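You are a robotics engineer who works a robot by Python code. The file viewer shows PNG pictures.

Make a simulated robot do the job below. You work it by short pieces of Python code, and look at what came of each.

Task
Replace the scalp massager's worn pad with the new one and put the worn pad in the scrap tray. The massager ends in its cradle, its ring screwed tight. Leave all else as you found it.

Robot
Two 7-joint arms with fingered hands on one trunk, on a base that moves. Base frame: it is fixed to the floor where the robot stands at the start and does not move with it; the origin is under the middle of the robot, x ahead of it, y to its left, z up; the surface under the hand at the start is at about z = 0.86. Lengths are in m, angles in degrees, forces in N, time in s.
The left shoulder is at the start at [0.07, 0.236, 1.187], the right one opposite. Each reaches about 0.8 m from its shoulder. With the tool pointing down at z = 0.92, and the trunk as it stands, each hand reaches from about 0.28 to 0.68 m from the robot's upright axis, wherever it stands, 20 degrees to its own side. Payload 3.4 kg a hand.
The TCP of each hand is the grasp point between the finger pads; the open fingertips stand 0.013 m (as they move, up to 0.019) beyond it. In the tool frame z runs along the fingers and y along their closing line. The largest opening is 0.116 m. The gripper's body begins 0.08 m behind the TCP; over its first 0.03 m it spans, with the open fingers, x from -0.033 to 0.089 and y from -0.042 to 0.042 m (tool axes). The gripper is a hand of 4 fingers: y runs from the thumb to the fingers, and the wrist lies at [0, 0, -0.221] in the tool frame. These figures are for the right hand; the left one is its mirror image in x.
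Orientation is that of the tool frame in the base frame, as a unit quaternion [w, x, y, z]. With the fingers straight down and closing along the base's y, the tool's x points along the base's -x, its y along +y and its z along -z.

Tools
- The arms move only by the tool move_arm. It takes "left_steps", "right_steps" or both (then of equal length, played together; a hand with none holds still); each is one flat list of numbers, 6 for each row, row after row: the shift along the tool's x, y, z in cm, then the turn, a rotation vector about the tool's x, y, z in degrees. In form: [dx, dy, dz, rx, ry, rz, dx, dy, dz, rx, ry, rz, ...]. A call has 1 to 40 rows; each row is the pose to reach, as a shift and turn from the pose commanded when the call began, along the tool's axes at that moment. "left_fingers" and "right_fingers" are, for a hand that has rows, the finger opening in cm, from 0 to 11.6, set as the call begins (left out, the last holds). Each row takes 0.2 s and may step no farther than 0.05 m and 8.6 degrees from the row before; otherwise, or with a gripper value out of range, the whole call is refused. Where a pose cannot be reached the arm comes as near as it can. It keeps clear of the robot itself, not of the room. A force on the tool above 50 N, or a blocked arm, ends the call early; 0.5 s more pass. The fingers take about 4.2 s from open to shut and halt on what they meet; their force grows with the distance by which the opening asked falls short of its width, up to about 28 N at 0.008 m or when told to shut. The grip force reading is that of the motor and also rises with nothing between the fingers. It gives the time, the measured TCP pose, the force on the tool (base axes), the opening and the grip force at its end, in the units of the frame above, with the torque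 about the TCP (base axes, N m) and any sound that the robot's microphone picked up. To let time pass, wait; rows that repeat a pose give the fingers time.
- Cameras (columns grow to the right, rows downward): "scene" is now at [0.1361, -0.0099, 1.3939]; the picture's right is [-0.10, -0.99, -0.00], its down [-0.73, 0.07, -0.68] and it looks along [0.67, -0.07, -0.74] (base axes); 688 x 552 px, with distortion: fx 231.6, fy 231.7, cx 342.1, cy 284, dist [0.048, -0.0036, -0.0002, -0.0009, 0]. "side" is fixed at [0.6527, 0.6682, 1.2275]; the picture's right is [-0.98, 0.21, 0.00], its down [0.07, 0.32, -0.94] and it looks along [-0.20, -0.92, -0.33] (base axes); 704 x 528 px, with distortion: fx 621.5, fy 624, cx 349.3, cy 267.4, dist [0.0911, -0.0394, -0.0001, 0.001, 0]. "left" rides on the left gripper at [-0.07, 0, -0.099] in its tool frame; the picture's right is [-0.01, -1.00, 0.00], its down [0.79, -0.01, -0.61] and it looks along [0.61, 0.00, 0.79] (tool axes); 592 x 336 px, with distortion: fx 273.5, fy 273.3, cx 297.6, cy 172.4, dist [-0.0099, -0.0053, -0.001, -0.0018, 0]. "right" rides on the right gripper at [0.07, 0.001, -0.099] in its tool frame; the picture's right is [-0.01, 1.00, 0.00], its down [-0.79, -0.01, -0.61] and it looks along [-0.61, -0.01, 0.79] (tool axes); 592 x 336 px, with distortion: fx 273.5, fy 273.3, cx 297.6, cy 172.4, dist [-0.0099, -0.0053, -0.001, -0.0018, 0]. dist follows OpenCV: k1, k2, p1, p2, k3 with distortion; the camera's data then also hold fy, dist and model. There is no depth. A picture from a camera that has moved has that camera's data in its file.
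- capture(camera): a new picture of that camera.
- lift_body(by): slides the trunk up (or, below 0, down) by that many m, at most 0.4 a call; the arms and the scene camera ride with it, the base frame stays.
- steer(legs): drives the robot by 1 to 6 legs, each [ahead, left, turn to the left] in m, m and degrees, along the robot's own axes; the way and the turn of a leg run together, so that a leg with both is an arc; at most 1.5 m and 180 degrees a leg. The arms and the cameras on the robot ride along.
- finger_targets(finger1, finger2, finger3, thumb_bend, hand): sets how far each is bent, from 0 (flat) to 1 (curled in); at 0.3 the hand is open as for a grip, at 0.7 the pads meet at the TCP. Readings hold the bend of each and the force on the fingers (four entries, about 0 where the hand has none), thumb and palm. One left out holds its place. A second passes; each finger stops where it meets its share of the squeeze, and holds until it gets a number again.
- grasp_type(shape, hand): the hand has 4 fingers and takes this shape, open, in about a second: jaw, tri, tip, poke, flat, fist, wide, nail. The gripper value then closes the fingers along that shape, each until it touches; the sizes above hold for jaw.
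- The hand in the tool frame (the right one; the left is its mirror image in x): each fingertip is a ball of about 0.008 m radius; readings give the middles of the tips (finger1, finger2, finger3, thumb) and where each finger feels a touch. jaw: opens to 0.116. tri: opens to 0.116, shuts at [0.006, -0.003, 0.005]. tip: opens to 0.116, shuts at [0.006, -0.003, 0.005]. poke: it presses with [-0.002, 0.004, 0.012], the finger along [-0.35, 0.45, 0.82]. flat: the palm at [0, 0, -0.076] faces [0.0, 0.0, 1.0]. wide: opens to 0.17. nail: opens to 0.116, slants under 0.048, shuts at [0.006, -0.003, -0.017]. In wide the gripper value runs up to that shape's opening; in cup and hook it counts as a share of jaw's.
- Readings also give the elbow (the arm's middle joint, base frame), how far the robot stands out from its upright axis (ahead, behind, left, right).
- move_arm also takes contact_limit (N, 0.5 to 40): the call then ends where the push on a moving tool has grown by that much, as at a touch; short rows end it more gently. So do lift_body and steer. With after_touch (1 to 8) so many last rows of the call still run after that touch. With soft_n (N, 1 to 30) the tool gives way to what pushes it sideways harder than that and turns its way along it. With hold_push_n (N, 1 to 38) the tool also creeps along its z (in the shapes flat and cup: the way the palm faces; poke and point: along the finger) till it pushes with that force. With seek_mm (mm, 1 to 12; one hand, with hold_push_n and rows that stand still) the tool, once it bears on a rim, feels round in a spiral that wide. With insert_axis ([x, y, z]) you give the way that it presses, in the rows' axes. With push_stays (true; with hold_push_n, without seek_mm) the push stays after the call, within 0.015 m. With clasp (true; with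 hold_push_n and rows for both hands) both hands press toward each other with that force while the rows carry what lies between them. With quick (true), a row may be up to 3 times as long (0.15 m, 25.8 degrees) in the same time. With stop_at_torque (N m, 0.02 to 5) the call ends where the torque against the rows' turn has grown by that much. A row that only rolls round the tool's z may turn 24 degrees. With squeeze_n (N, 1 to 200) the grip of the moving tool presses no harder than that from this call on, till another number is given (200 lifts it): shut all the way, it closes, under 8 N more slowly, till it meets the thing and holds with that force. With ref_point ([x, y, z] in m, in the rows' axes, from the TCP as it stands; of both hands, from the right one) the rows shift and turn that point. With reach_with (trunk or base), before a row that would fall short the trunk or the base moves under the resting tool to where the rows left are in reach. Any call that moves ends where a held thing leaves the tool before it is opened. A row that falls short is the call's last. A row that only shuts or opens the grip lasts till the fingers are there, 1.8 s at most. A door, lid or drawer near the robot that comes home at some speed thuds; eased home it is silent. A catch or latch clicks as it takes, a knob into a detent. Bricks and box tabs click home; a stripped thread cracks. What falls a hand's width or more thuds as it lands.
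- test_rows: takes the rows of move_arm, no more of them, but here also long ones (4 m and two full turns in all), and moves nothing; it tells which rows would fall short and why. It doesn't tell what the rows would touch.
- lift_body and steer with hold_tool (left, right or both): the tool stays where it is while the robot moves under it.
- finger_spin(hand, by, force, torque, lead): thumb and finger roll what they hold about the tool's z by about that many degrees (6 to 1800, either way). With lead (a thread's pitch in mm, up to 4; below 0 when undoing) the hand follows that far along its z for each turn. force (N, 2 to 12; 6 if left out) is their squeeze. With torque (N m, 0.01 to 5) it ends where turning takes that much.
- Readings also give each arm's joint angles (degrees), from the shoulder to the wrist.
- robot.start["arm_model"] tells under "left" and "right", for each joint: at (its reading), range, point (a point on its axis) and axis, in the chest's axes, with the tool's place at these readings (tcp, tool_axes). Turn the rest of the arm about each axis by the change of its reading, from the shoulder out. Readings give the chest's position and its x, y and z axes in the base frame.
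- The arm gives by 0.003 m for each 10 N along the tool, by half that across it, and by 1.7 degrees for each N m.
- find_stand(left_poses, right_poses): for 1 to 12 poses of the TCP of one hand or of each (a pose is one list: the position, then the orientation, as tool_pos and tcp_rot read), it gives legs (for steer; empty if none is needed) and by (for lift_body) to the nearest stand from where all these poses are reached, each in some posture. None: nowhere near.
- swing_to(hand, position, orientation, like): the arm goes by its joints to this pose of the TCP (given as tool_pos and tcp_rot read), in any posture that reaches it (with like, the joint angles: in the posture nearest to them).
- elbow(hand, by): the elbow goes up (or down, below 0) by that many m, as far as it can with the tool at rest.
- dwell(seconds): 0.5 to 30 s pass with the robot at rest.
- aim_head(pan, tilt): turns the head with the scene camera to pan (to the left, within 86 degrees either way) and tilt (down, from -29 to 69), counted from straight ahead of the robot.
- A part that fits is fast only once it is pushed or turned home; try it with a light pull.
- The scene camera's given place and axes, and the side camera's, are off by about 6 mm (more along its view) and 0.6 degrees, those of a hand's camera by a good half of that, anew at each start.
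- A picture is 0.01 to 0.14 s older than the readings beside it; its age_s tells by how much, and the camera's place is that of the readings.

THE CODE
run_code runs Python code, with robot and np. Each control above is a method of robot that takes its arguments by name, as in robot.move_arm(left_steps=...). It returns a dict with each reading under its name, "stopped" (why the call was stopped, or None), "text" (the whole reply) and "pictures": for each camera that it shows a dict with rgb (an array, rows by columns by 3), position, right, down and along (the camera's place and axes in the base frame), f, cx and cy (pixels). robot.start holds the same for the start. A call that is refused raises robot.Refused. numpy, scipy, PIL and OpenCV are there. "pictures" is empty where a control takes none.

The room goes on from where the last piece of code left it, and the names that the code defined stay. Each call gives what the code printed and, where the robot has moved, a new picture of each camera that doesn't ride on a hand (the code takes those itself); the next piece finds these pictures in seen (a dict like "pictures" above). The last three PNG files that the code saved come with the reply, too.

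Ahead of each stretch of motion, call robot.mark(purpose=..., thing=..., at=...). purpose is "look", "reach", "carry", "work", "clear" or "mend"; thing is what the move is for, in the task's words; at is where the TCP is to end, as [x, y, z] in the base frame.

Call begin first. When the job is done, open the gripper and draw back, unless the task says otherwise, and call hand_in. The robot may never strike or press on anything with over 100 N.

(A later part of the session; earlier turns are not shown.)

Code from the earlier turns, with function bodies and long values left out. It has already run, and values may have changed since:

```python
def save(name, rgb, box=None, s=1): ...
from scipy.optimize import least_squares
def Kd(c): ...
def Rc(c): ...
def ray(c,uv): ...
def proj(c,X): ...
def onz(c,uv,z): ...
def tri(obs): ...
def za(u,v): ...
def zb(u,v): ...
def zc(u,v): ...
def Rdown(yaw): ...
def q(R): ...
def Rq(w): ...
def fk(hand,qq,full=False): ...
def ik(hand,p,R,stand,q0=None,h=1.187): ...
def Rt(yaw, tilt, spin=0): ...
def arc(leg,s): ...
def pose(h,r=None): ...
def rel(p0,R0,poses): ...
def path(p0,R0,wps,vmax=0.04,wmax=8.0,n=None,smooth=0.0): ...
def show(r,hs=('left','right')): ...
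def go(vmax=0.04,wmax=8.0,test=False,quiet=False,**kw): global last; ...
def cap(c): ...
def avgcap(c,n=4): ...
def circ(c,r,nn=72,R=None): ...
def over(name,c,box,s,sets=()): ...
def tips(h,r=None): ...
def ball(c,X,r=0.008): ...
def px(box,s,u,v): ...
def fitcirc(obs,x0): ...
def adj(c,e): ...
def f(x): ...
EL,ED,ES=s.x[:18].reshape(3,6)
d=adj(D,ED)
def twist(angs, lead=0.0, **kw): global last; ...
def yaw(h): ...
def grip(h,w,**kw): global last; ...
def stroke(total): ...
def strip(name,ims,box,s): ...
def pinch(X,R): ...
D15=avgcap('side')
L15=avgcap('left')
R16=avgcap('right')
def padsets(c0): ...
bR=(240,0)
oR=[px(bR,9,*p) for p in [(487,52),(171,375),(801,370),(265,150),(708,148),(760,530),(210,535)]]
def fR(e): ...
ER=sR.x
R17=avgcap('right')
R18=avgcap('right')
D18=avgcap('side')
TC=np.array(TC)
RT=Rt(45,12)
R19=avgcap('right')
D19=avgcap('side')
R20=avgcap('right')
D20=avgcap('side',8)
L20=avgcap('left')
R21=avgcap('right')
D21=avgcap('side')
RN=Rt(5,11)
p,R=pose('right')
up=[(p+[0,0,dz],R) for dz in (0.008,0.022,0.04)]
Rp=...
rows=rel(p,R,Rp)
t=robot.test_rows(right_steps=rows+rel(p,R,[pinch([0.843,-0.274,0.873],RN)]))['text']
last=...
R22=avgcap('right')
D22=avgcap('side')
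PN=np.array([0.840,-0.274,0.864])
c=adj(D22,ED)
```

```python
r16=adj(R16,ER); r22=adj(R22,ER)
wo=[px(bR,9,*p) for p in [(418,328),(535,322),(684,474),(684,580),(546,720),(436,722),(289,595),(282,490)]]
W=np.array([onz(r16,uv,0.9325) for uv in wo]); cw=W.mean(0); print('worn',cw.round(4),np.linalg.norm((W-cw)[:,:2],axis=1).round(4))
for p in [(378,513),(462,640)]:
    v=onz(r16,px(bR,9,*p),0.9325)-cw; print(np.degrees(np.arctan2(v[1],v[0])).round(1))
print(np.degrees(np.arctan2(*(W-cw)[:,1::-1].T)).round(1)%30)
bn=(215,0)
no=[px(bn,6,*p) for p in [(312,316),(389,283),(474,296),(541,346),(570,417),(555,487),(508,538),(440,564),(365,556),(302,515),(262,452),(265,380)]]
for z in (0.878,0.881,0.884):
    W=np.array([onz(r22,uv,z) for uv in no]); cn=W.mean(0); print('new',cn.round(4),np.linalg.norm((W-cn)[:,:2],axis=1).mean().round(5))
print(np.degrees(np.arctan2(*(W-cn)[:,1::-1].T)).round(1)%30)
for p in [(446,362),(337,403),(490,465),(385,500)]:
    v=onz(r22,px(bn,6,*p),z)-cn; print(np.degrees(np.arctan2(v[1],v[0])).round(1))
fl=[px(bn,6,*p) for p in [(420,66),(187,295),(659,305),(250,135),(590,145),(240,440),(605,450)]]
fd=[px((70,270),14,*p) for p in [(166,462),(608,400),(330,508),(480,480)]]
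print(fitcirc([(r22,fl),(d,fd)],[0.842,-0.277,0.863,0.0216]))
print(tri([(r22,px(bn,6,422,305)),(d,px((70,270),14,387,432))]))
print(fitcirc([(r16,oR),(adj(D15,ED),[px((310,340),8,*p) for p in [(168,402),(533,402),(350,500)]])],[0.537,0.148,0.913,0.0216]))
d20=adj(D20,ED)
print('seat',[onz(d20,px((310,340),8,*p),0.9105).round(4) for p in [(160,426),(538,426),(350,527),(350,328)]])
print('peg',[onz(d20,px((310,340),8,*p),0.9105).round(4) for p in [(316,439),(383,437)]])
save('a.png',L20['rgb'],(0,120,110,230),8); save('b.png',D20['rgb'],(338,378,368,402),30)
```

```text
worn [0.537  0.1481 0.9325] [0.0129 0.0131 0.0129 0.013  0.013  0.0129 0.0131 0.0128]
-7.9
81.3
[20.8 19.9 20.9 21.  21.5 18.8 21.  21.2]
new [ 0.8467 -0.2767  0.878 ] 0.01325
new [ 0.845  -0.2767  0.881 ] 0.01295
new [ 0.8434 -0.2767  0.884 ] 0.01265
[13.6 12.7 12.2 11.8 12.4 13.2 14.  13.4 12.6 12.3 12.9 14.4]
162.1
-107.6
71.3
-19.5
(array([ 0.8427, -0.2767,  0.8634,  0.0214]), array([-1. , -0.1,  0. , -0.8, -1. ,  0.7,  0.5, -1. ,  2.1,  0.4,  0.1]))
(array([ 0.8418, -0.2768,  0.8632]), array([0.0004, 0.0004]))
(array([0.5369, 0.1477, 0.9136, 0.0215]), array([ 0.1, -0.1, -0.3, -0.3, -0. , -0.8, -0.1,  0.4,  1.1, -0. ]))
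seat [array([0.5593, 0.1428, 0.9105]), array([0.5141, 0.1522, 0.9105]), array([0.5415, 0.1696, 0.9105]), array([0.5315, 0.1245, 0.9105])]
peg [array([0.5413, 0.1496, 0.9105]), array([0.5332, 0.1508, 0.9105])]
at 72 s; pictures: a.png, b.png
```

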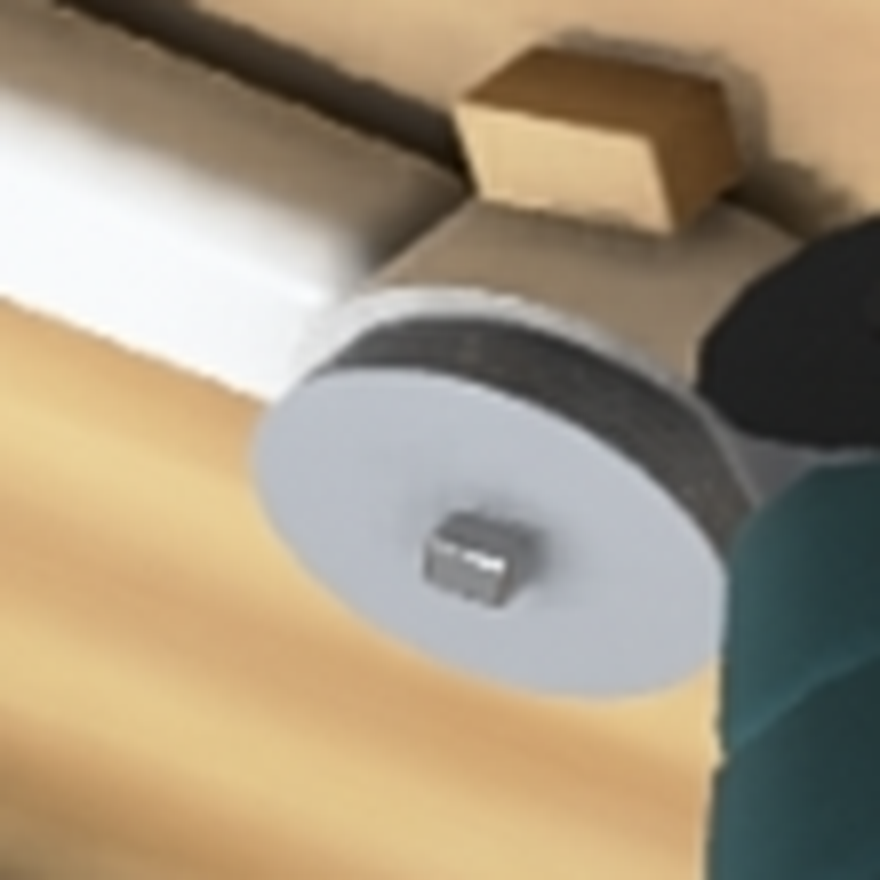

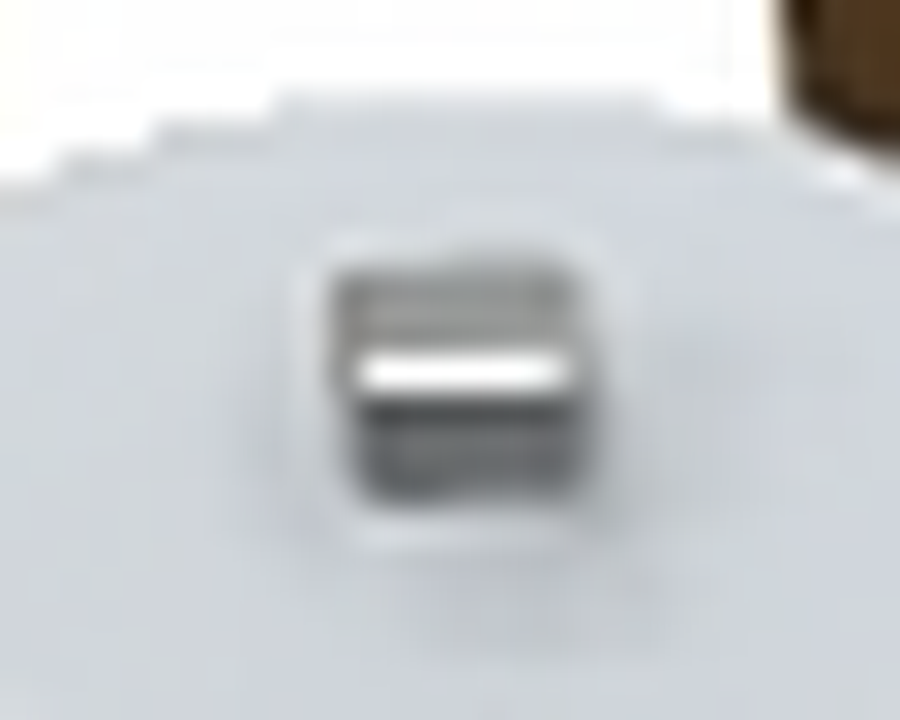

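```python
RN=Rt(-2.1,11); PN=np.array([0.8438,-0.2767,0.8628])
robot.mark(purpose='reach',thing='new pad',at=[float(x) for x in pinch([0.8438,-0.2767,0.8745],RN)[0]])
go(right=[pinch([0.8438,-0.2767,0.8745],RN)],vmax=0.015)
R23=avgcap('right'); D23=avgcap('side'); r_23=last
print(tips('right').round(4))
strip('a.png',[R17,R23],(200,30,390,200),4)
c=adj(D23,ED); over('b.png',c,(50,260,140,330),10,padsets(PN)[:1]+[np.vstack([ball(c,t) for t in tips('right')])])
over('c.png',adj(R23,ER),(200,30,390,200),5,padsets(PN))
```

```text
t 73.7 stopped None
right {'tool_pos': [0.8627, -0.2775, 0.8828], 'tcp_rot': [0.097, 0.02, 0.995, 0.002], 'contact_force': [0.8, 0.2, 0.0], 'moment': [0.0, 0.0, 0.02], 'width': 0.044, 'grip_force': 0.0, 'shape': 'tip', 'bend': [0.55, 0.55, 0.55, 0.55], 'finger forces': [0.0, 0.1, 0.0, 0.1, 0.1, 0.1], 'fingertips': [[0.0193, 0.0295, 0.005], [-0.0188, 0.0301, 0.005], [-0.0188, -0.0303, 0.0054], [0.0192, -0.0301, 0.0038]], 'joint angles': [72.1, 58.5, -74.8, 39.0, -97.3, 71.5, 100.5], 'elbow': [0.5146, -0.2893, 1.1436]}
{"right joints allow a turn about the tool's z of": [70.0, -270.0], 'robot x, y, heading': [0.0989, 0.0036, 28.0], 'chest position': [0.0998, 0.0025, 1.1867]}
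[[ 0.8459 -0.2472  0.8744]
 [ 0.8833 -0.2482  0.8818]
 [ 0.881  -0.3085  0.8809]
 [ 0.8434 -0.3068  0.8751]]
at 74 s; pictures: scene, side, a.png, b.png, c.png
```

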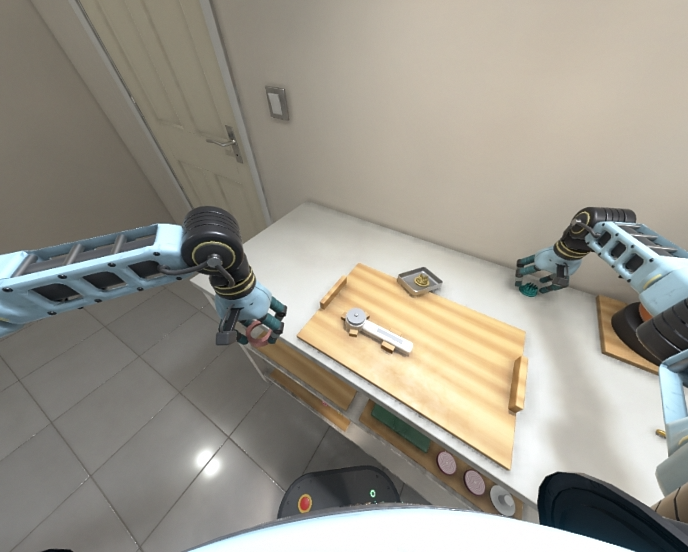

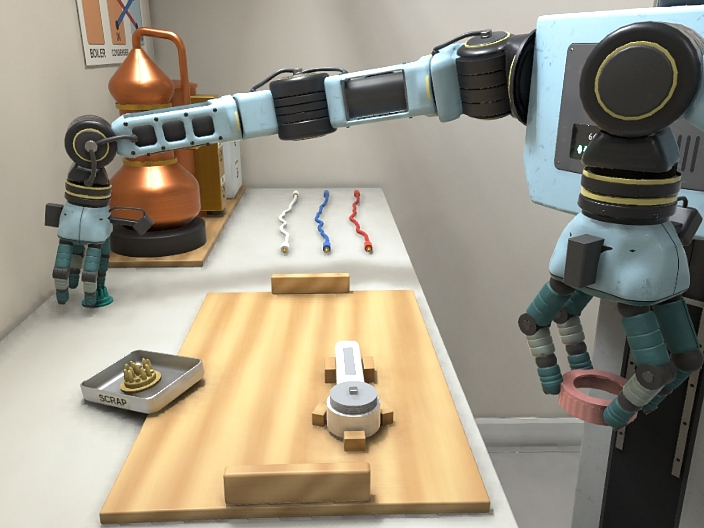

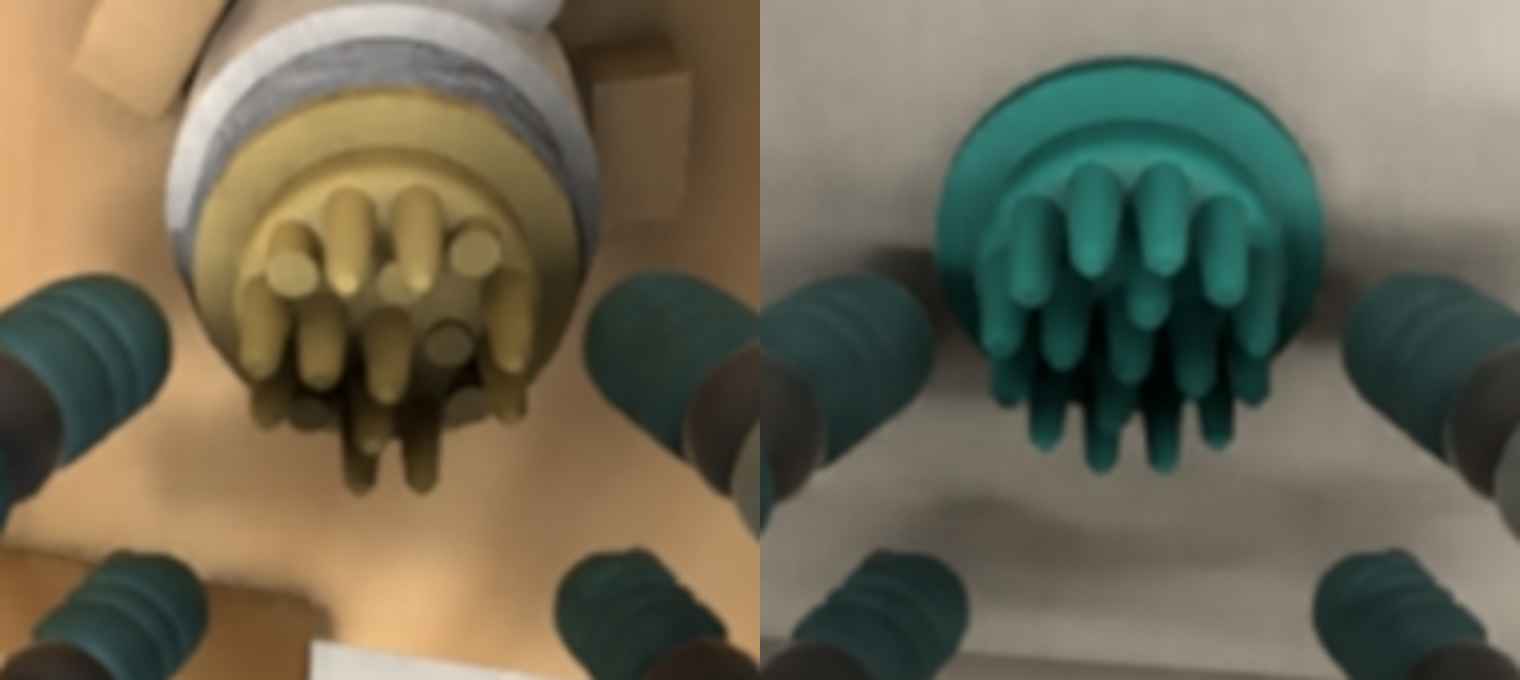

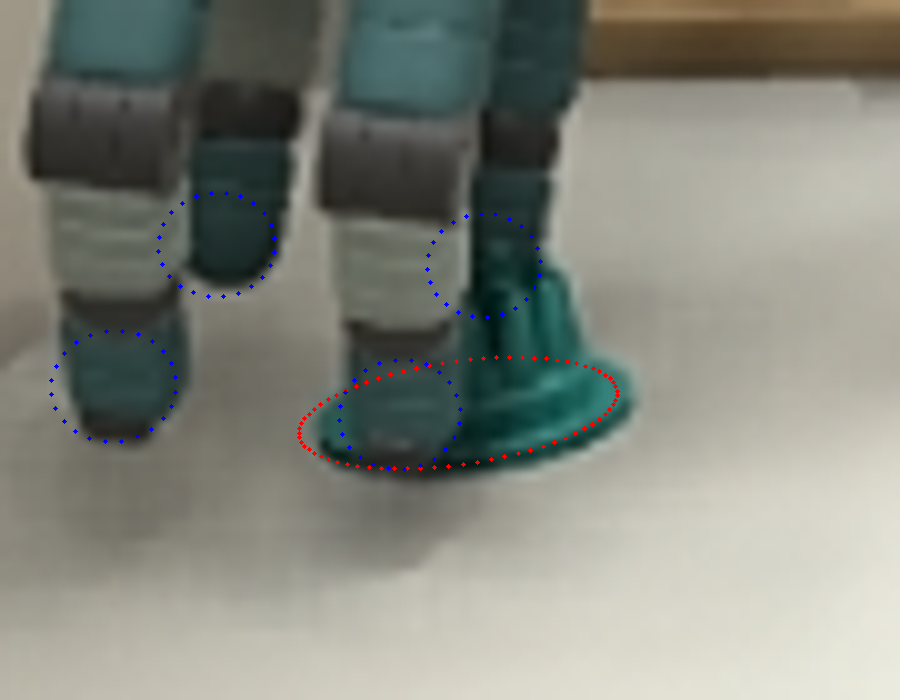

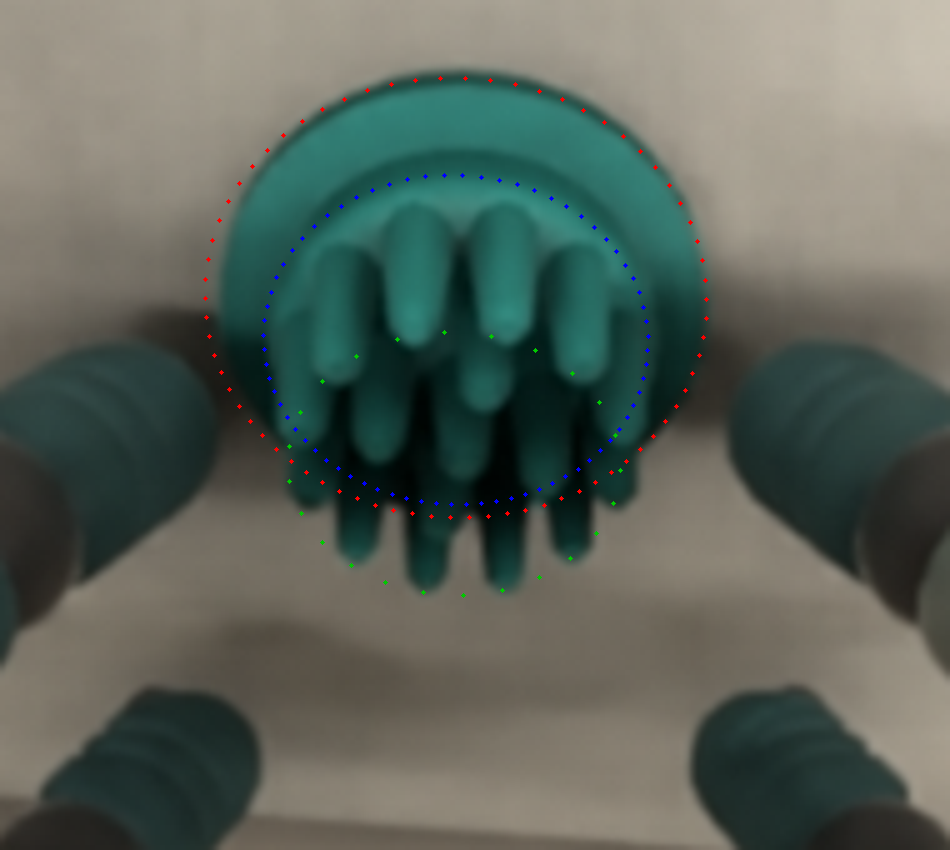

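```python
last=robot.move_arm(right_steps=[0.15,-0.06,0.04,0,0,0]*5,right_fingers=2.0,squeeze_n=7); show(last,['right'])
R24=avgcap('right'); r_24=last
print(tips('right').round(4))
strip('a.png',[R18,R24],(200,30,390,200),4)
over('c.png',adj(R24,ER),(200,30,390,200),5,padsets(PN))
```

```text
t 75.4 stopped None
right {'tool_pos': [0.8604, -0.2781, 0.8833], 'tcp_rot': [0.097, 0.02, 0.995, 0.002], 'contact_force': [0.1, -0.1, 0.6], 'mean force': [-0.1, 0.02, 0.08], 'moment': [0.02, -0.01, 0.01], 'width': 0.0266, 'grip_force': 6.7, 'shape': 'tip', 'bend': [0.61, 0.69, 0.69, 0.6], 'finger forces': [6.5, 0.0, 0.0, 0.0, 6.7, 0.0], 'fingertips': [[0.0189, 0.0221, 0.0039], [-0.0193, 0.0108, 0.0013], [-0.0183, -0.0113, 0.0022], [0.0185, -0.0225, 0.005]], 'touch': [[0.0193, 0.0155, 0.0039], None, None, [0.0182, -0.0168, 0.0034]], 'joint angles': [71.8, 59.2, -74.8, 40.2, -97.3, 71.4, 100.9], 'elbow': [0.5124, -0.2917, 1.1429]}
{"right joints allow a turn about the tool's z of": [70.0, -270.0], 'robot x, y, heading': [0.0989, 0.0036, 28.0], 'chest position': [0.0998, 0.0025, 1.1867]}
[[ 0.8435 -0.2553  0.876 ]
 [ 0.88   -0.2681  0.8858]
 [ 0.8783 -0.2901  0.8846]
 [ 0.8423 -0.2998  0.8746]]
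at 75 s; pictures: scene, side, a.png, c.png
```

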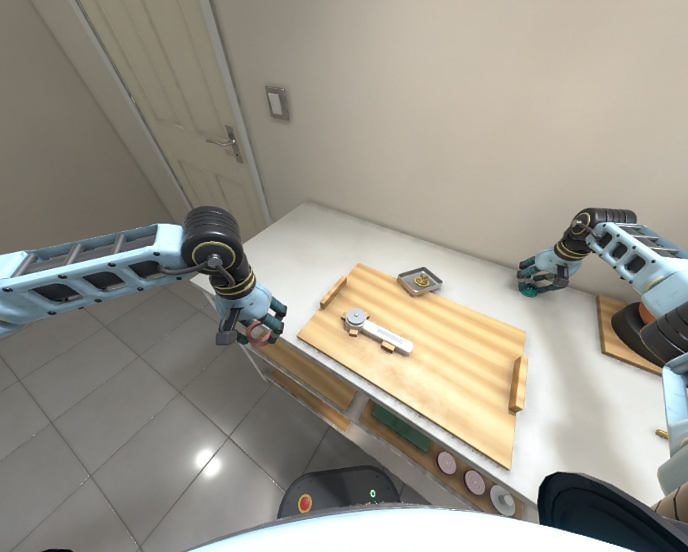

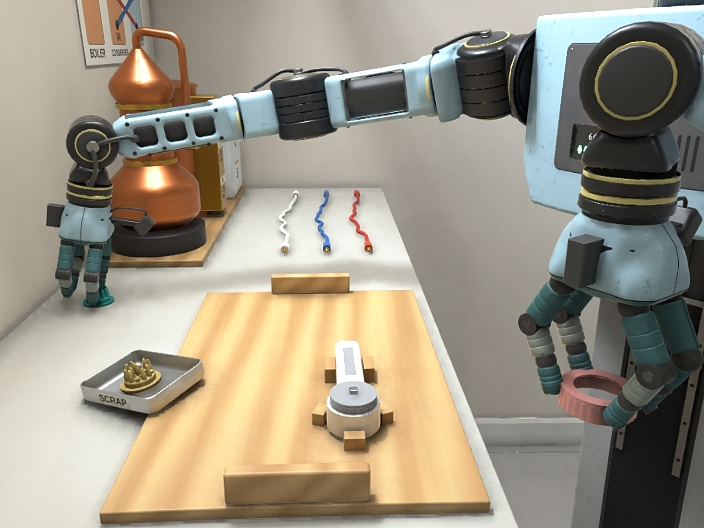

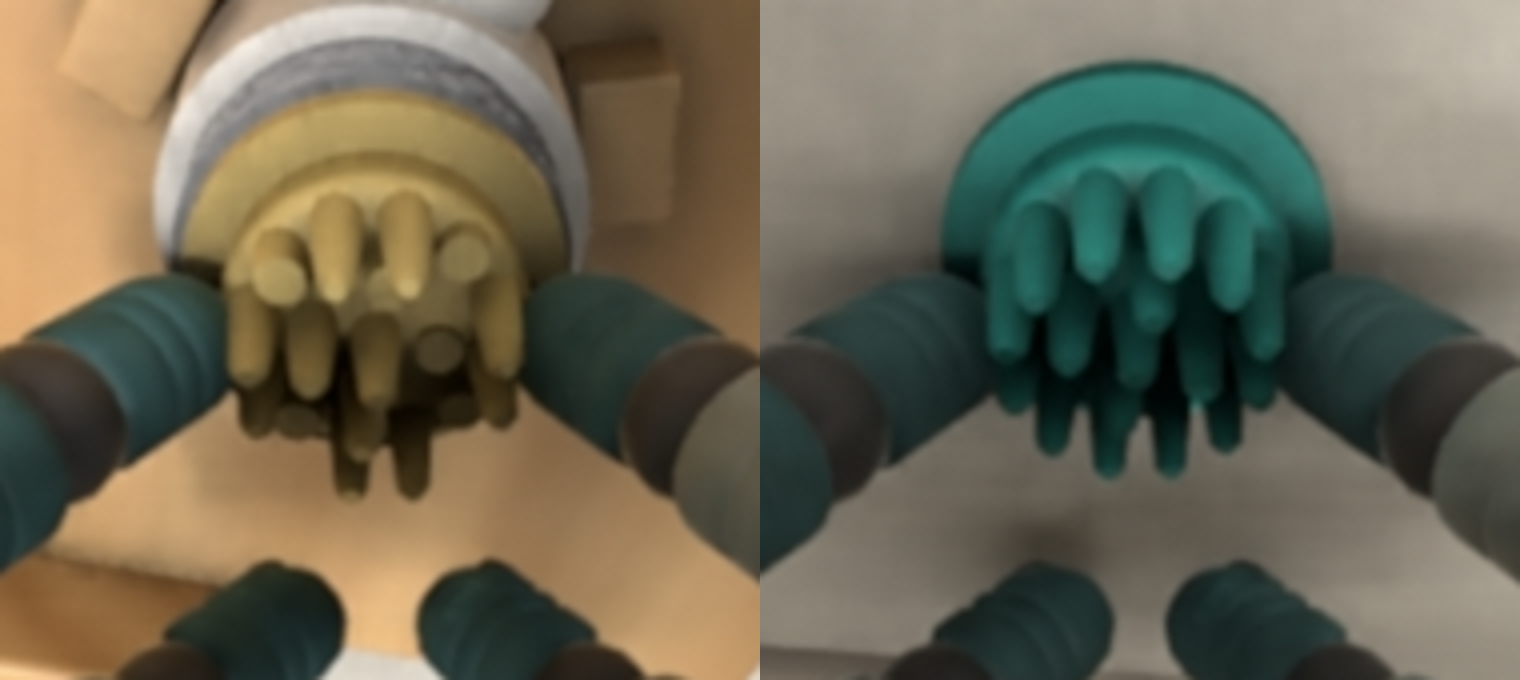

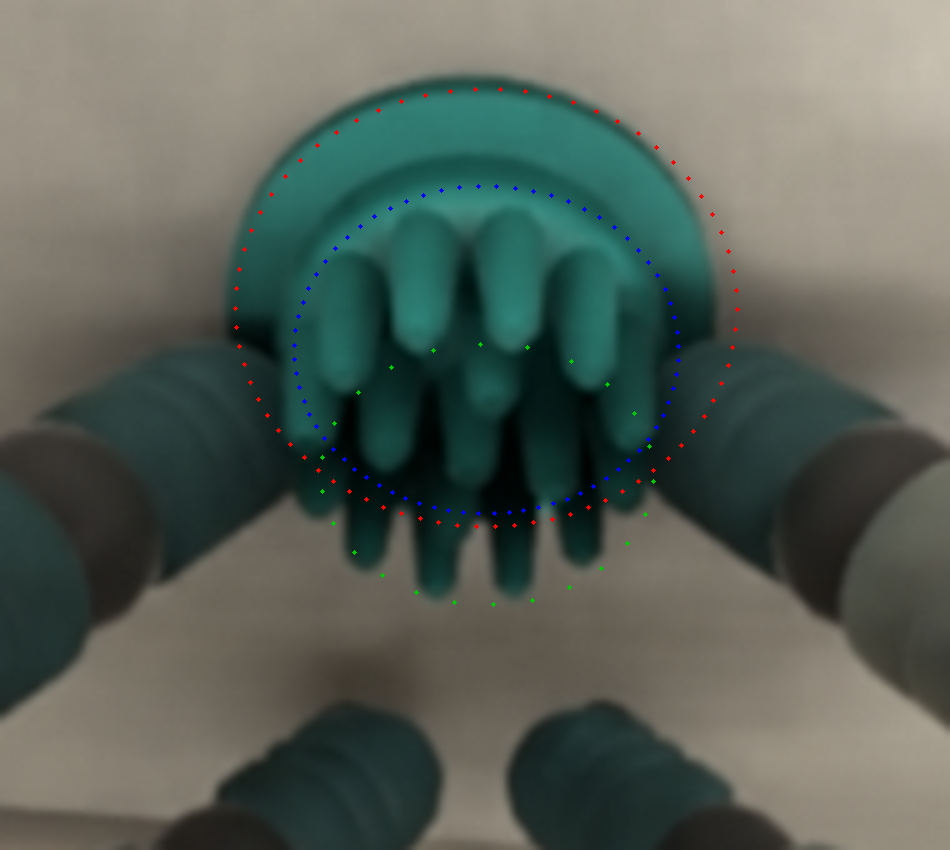

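```python
RH=Rt(95.9,11)
robot.mark(purpose='carry',thing='new pad',at=[float(x) for x in pinch([0.5368,0.1475,0.926],RH)[0]])
p,R=pose('right')
up=[(p+[-dz*0.1,0,dz],R) for dz in (0.006,0.018,0.036)]
Rp=up+path(up[-1][0],R,[pinch([0.81,-0.235,0.95],Rt(7,11)),pinch([0.56,0.115,0.965],Rt(91,11)),pinch([0.5368,0.1475,0.939],RH)])
rows=rel(p,R,Rp); t=robot.test_rows(right_steps=rows)['text']; print(len(Rp),t)
if t.startswith('every'):
    last=robot.move_arm(right_steps=rows); show(last,['right'])
R25=avgcap('right'); D25=avgcap('side',8); L25=avgcap('left'); r_25=last
strip('a.png',[R19,R25],(200,0,390,200),4)
strip('b.png',[D19,D25],(305,340,405,450),7)
save('c.png',L25['rgb'],(0,120,130,290),6)
```

```text
20 every row is in reach
right fingertips at the last pose, as now bent (base frame): [[0.515, 0.145, 0.935], [0.522, 0.183, 0.944], [0.544, 0.185, 0.944], [0.559, 0.15, 0.935]]
t 80.9 stopped None
right {'tool_pos': [0.5343, 0.1649, 0.9422], 'tcp_rot': [-0.062, 0.738, -0.668, -0.07], 'contact_force': [-0.4, 0.4, -0.9], 'moment': [0.03, 0.0, 0.0], 'width': 0.0266, 'grip_force': 7.4, 'shape': 'tip', 'bend': [0.61, 0.69, 0.69, 0.6], 'finger forces': [6.7, 0.1, 0.1, 0.0, 6.6, 0.0], 'fingertips': [[0.0189, 0.0221, 0.0039], [-0.0193, 0.0108, 0.0013], [-0.0183, -0.0113, 0.0022], [0.0185, -0.0225, 0.005]], 'touch': [[0.0188, 0.0155, 0.0037], None, None, [0.0181, -0.0172, 0.0043]], 'joint angles': [78.4, 35.3, -81.3, 104.6, -98.8, 83.4, 90.7], 'elbow': [0.5397, -0.1817, 1.144]}
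{"right joints allow a turn about the tool's z of": [80.0, -260.0], 'robot x, y, heading': [0.0989, 0.0036, 28.0], 'chest position': [0.0997, 0.0033, 1.1861]}
at 81 s; pictures: scene, side, a.png, b.png, c.png
```

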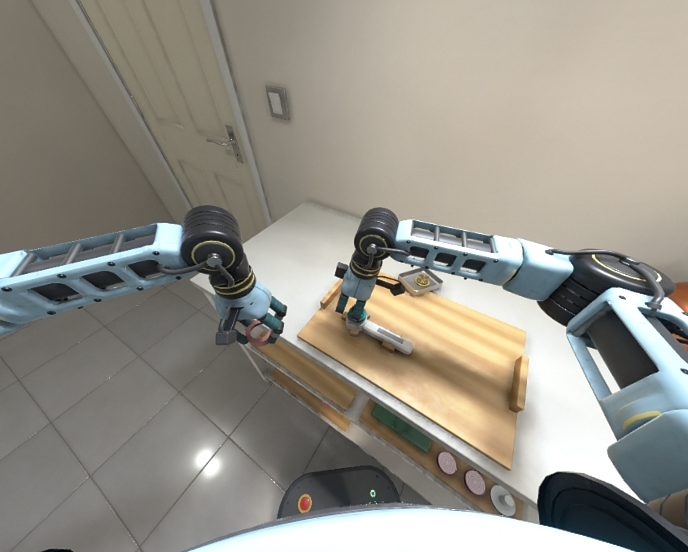

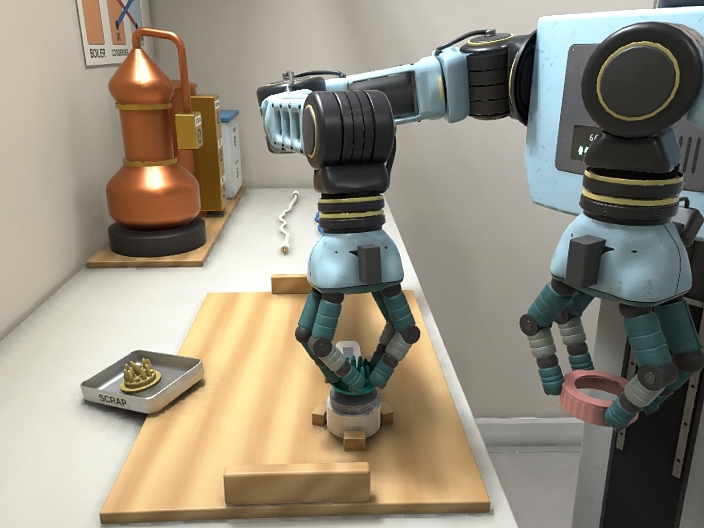

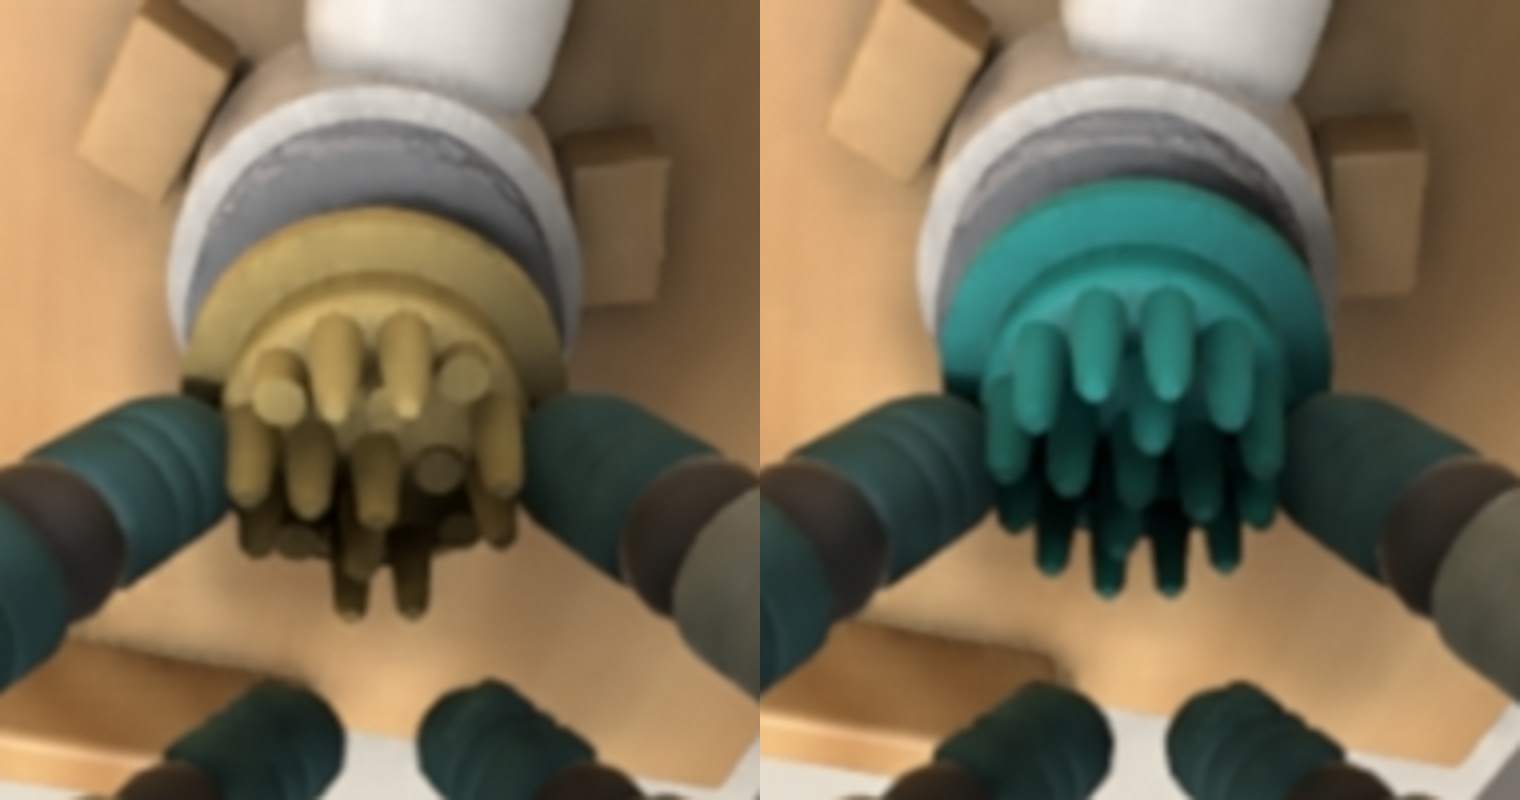

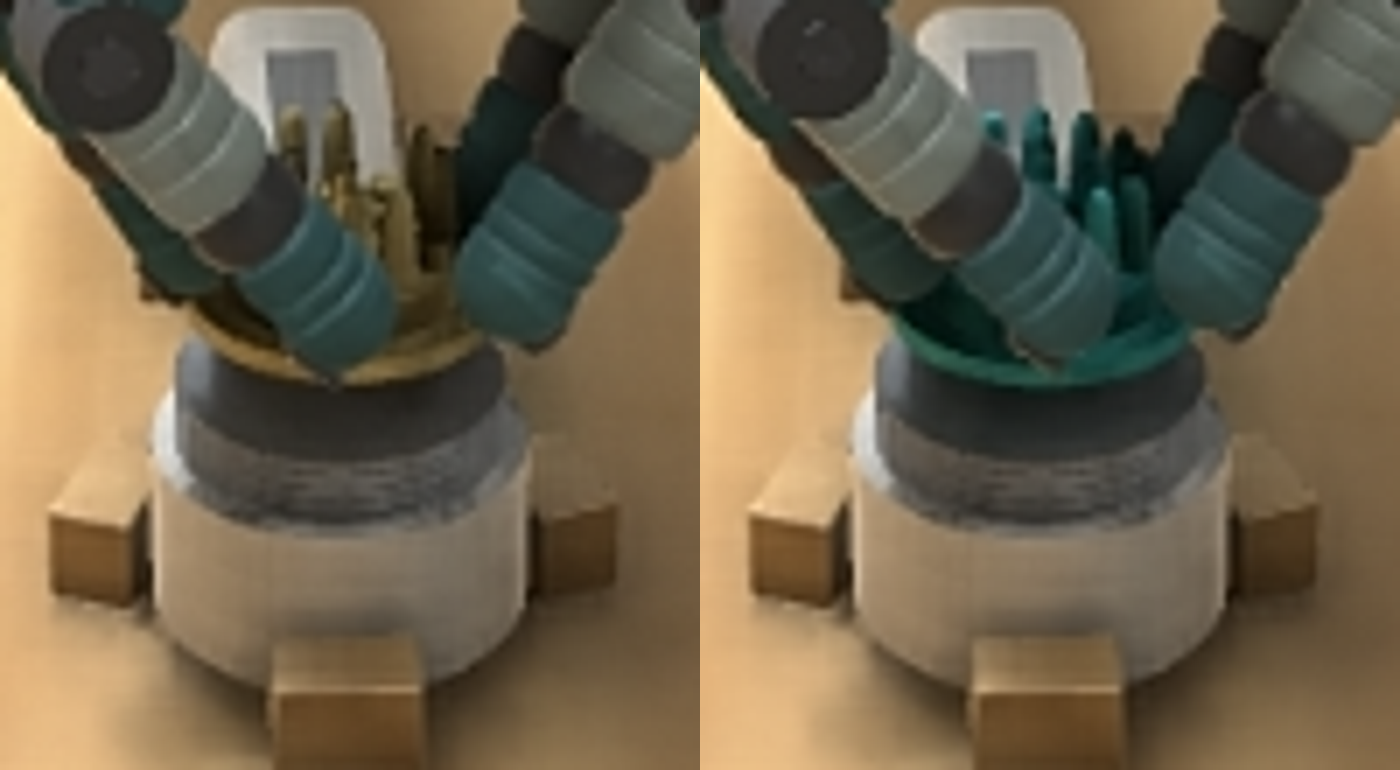

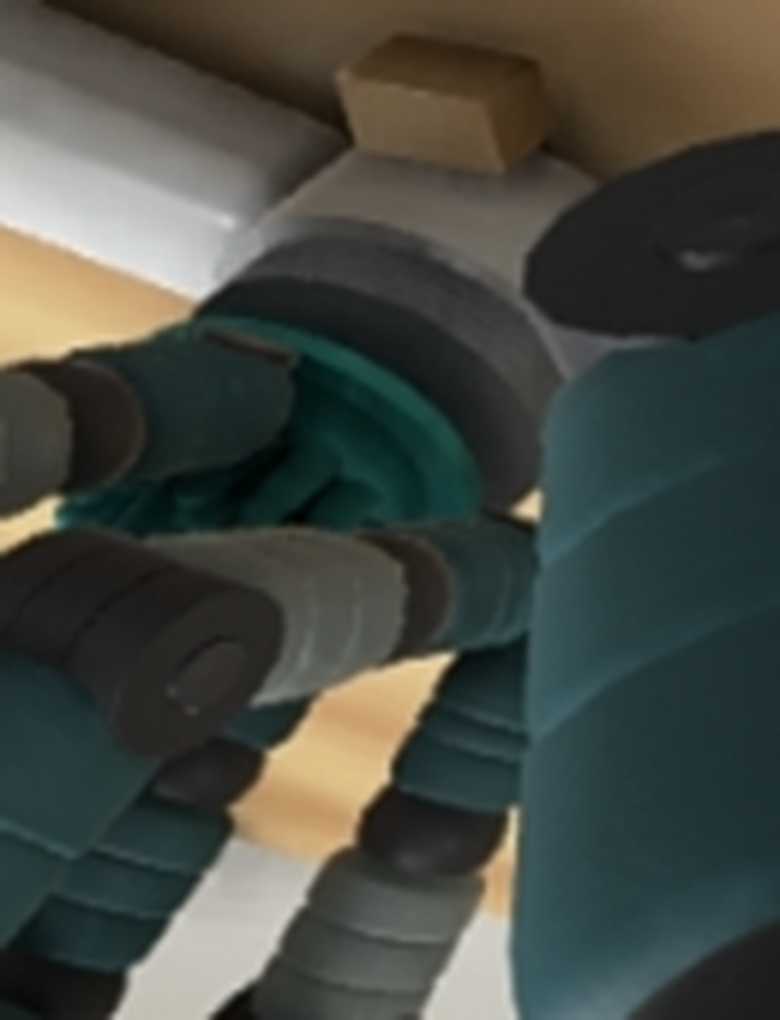

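```python
def fit_fixed(obs,x0,r,fixz=None):
    def f(x):
        z=fixz if fixz else x[2]
        return [np.linalg.norm(onz(c,uv,z)[:2]-x[:2])-r for c,uvs in obs for uv in uvs]
    s_=least_squares(f,x0); return s_.x.round(4),np.round(s_.fun*1000,1)
bb=(200,0); bs=(305,340)
def rad_edge(c,cen,r,angs,key,w=0.003):
    # strongest gradient of key along radial lines
    from scipy.ndimage import map_coordinates
    I=key(c['rgb'].astype(float)); out=[]
    for a in np.radians(angs):
        rs=np.linspace(r-w,r+w,61); X=np.array(cen)+np.c_[rs*np.cos(a),rs*np.sin(a),0*rs]; uv=proj(c,X)
        v=map_coordinates(I,[uv[:,1],uv[:,0]],order=3); g=-np.gradient(v); i=np.argmax(g); out.append(tuple(uv[i]))
    return out
teal=lambda I:(I[...,1]-I[...,0])/(I.sum(-1)+30); yel=lambda I:(I[...,1]-I[...,2])/(I.sum(-1)+30); wh=lambda I:I[...,2]
for nm,Rp_,Dp_,key in (('worn',R19,D19,yel),('new',R25,D25,teal)):
    c=adj(Rp_,ER); dd=adj(Dp_,ED)
    w=rad_edge(c,[0.537,0.1475,0.9005],0.026,np.linspace(-175,5,25),wh)
    wf=fit_fixed([(c,w)],[0.537,0.1475,0.9],0.026,0.9005); print(nm,'white',wf[0],wf[1].std())
    c['position']=c['position']+np.r_[np.array([0.537,0.1475])-wf[0][:2],0]
    e1=rad_edge(c,[0.537,0.1475,0.921],0.0215,np.linspace(-150,-20,15),key); e2=rad_edge(dd,[0.537,0.1475,0.921],0.0215,np.linspace(30,125,15),key)
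    print(nm,'pad',fit_fixed([(c,e1),(dd,e2)],[0.537,0.1475,0.921],0.0215))
```

```text
worn white [0.537 0.149 0.9  ] 0.8934069621398749
worn pad (array([0.5363, 0.1482, 0.9206]), array([-0.1,  0.1,  0.1,  0.2,  0. , -0. , -0.2,  0. , -0.1, -0. , -0.1,
       -0.1,  0. ,  0.1,  0.4, -0.1,  0.2,  0.3,  0.2,  0.1, -0.4,  0.7,
       -1.8,  0.3,  0.3, -0.6,  0.3,  0.4,  0.3,  0. ]))
new white [0.5375 0.1482 0.9   ] 0.7546548880117321
new pad (array([0.5358, 0.1461, 0.919 ]), array([-0.4, -0.3,  0.2,  0.3,  0.4,  0.2,  0.1,  0.1, -0.2, -0.4, -0.3,
       -0.3, -0.1, -0. ,  0.2, -0. ,  0.4,  0.3, -0.1,  0. ,  0.4, -0. ,
       -0. , -0.3, -0.2,  0.1, -0.6, -0.1,  0.2,  0.2]))
at 81 s; pictures: none, as the robot has not moved
```

```python
p,R=pose('right')
Rp=[(p+[0.0007,0.0016,dz],R) for dz in (-0.001,-0.0025,-0.004,-0.0055,-0.007,-0.008,-0.009,-0.010)]
last=robot.move_arm(right_steps=rel(p,R,Rp),contact_limit=2.0); show(last,['right'])
R26=avgcap('right'); D26=avgcap('side',8); L26=avgcap('left'); r_26=last
strip('a.png',[R18,R26],(200,0,390,200),4)
strip('b.png',[D18,D26],(305,340,405,450),7)
strip('c.png',[L15,L26],(0,120,130,250),6)
```

```text
t 83.2 stopped None
right {'tool_pos': [0.5354, 0.1673, 0.9316], 'tcp_rot': [-0.062, 0.738, -0.668, -0.07], 'contact_force': [0.6, -0.1, 0.2], 'moment': [-0.01, 0.01, -0.01], 'width': 0.0266, 'grip_force': 6.3, 'shape': 'tip', 'bend': [0.61, 0.69, 0.69, 0.6], 'finger forces': [6.8, 0.0, 0.0, 0.0, 6.6, 0.0], 'fingertips': [[0.0189, 0.0221, 0.0039], [-0.0193, 0.0108, 0.0013], [-0.0183, -0.0113, 0.0022], [0.0185, -0.0225, 0.005]], 'touch': [[0.0187, 0.0159, 0.0035], None, None, [0.0184, -0.0167, 0.0045]], 'joint angles': [77.5, 35.1, -81.9, 103.8, -99.7, 82.4, 90.3], 'elbow': [0.5422, -0.1799, 1.1382]}
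{"right joints allow a turn about the tool's z of": [80.0, -260.0], 'robot x, y, heading': [0.0989, 0.0036, 28.0], 'chest position': [0.0996, 0.0033, 1.1861]}
at 83 s; pictures: scene, side, a.png, b.png, c.png
```

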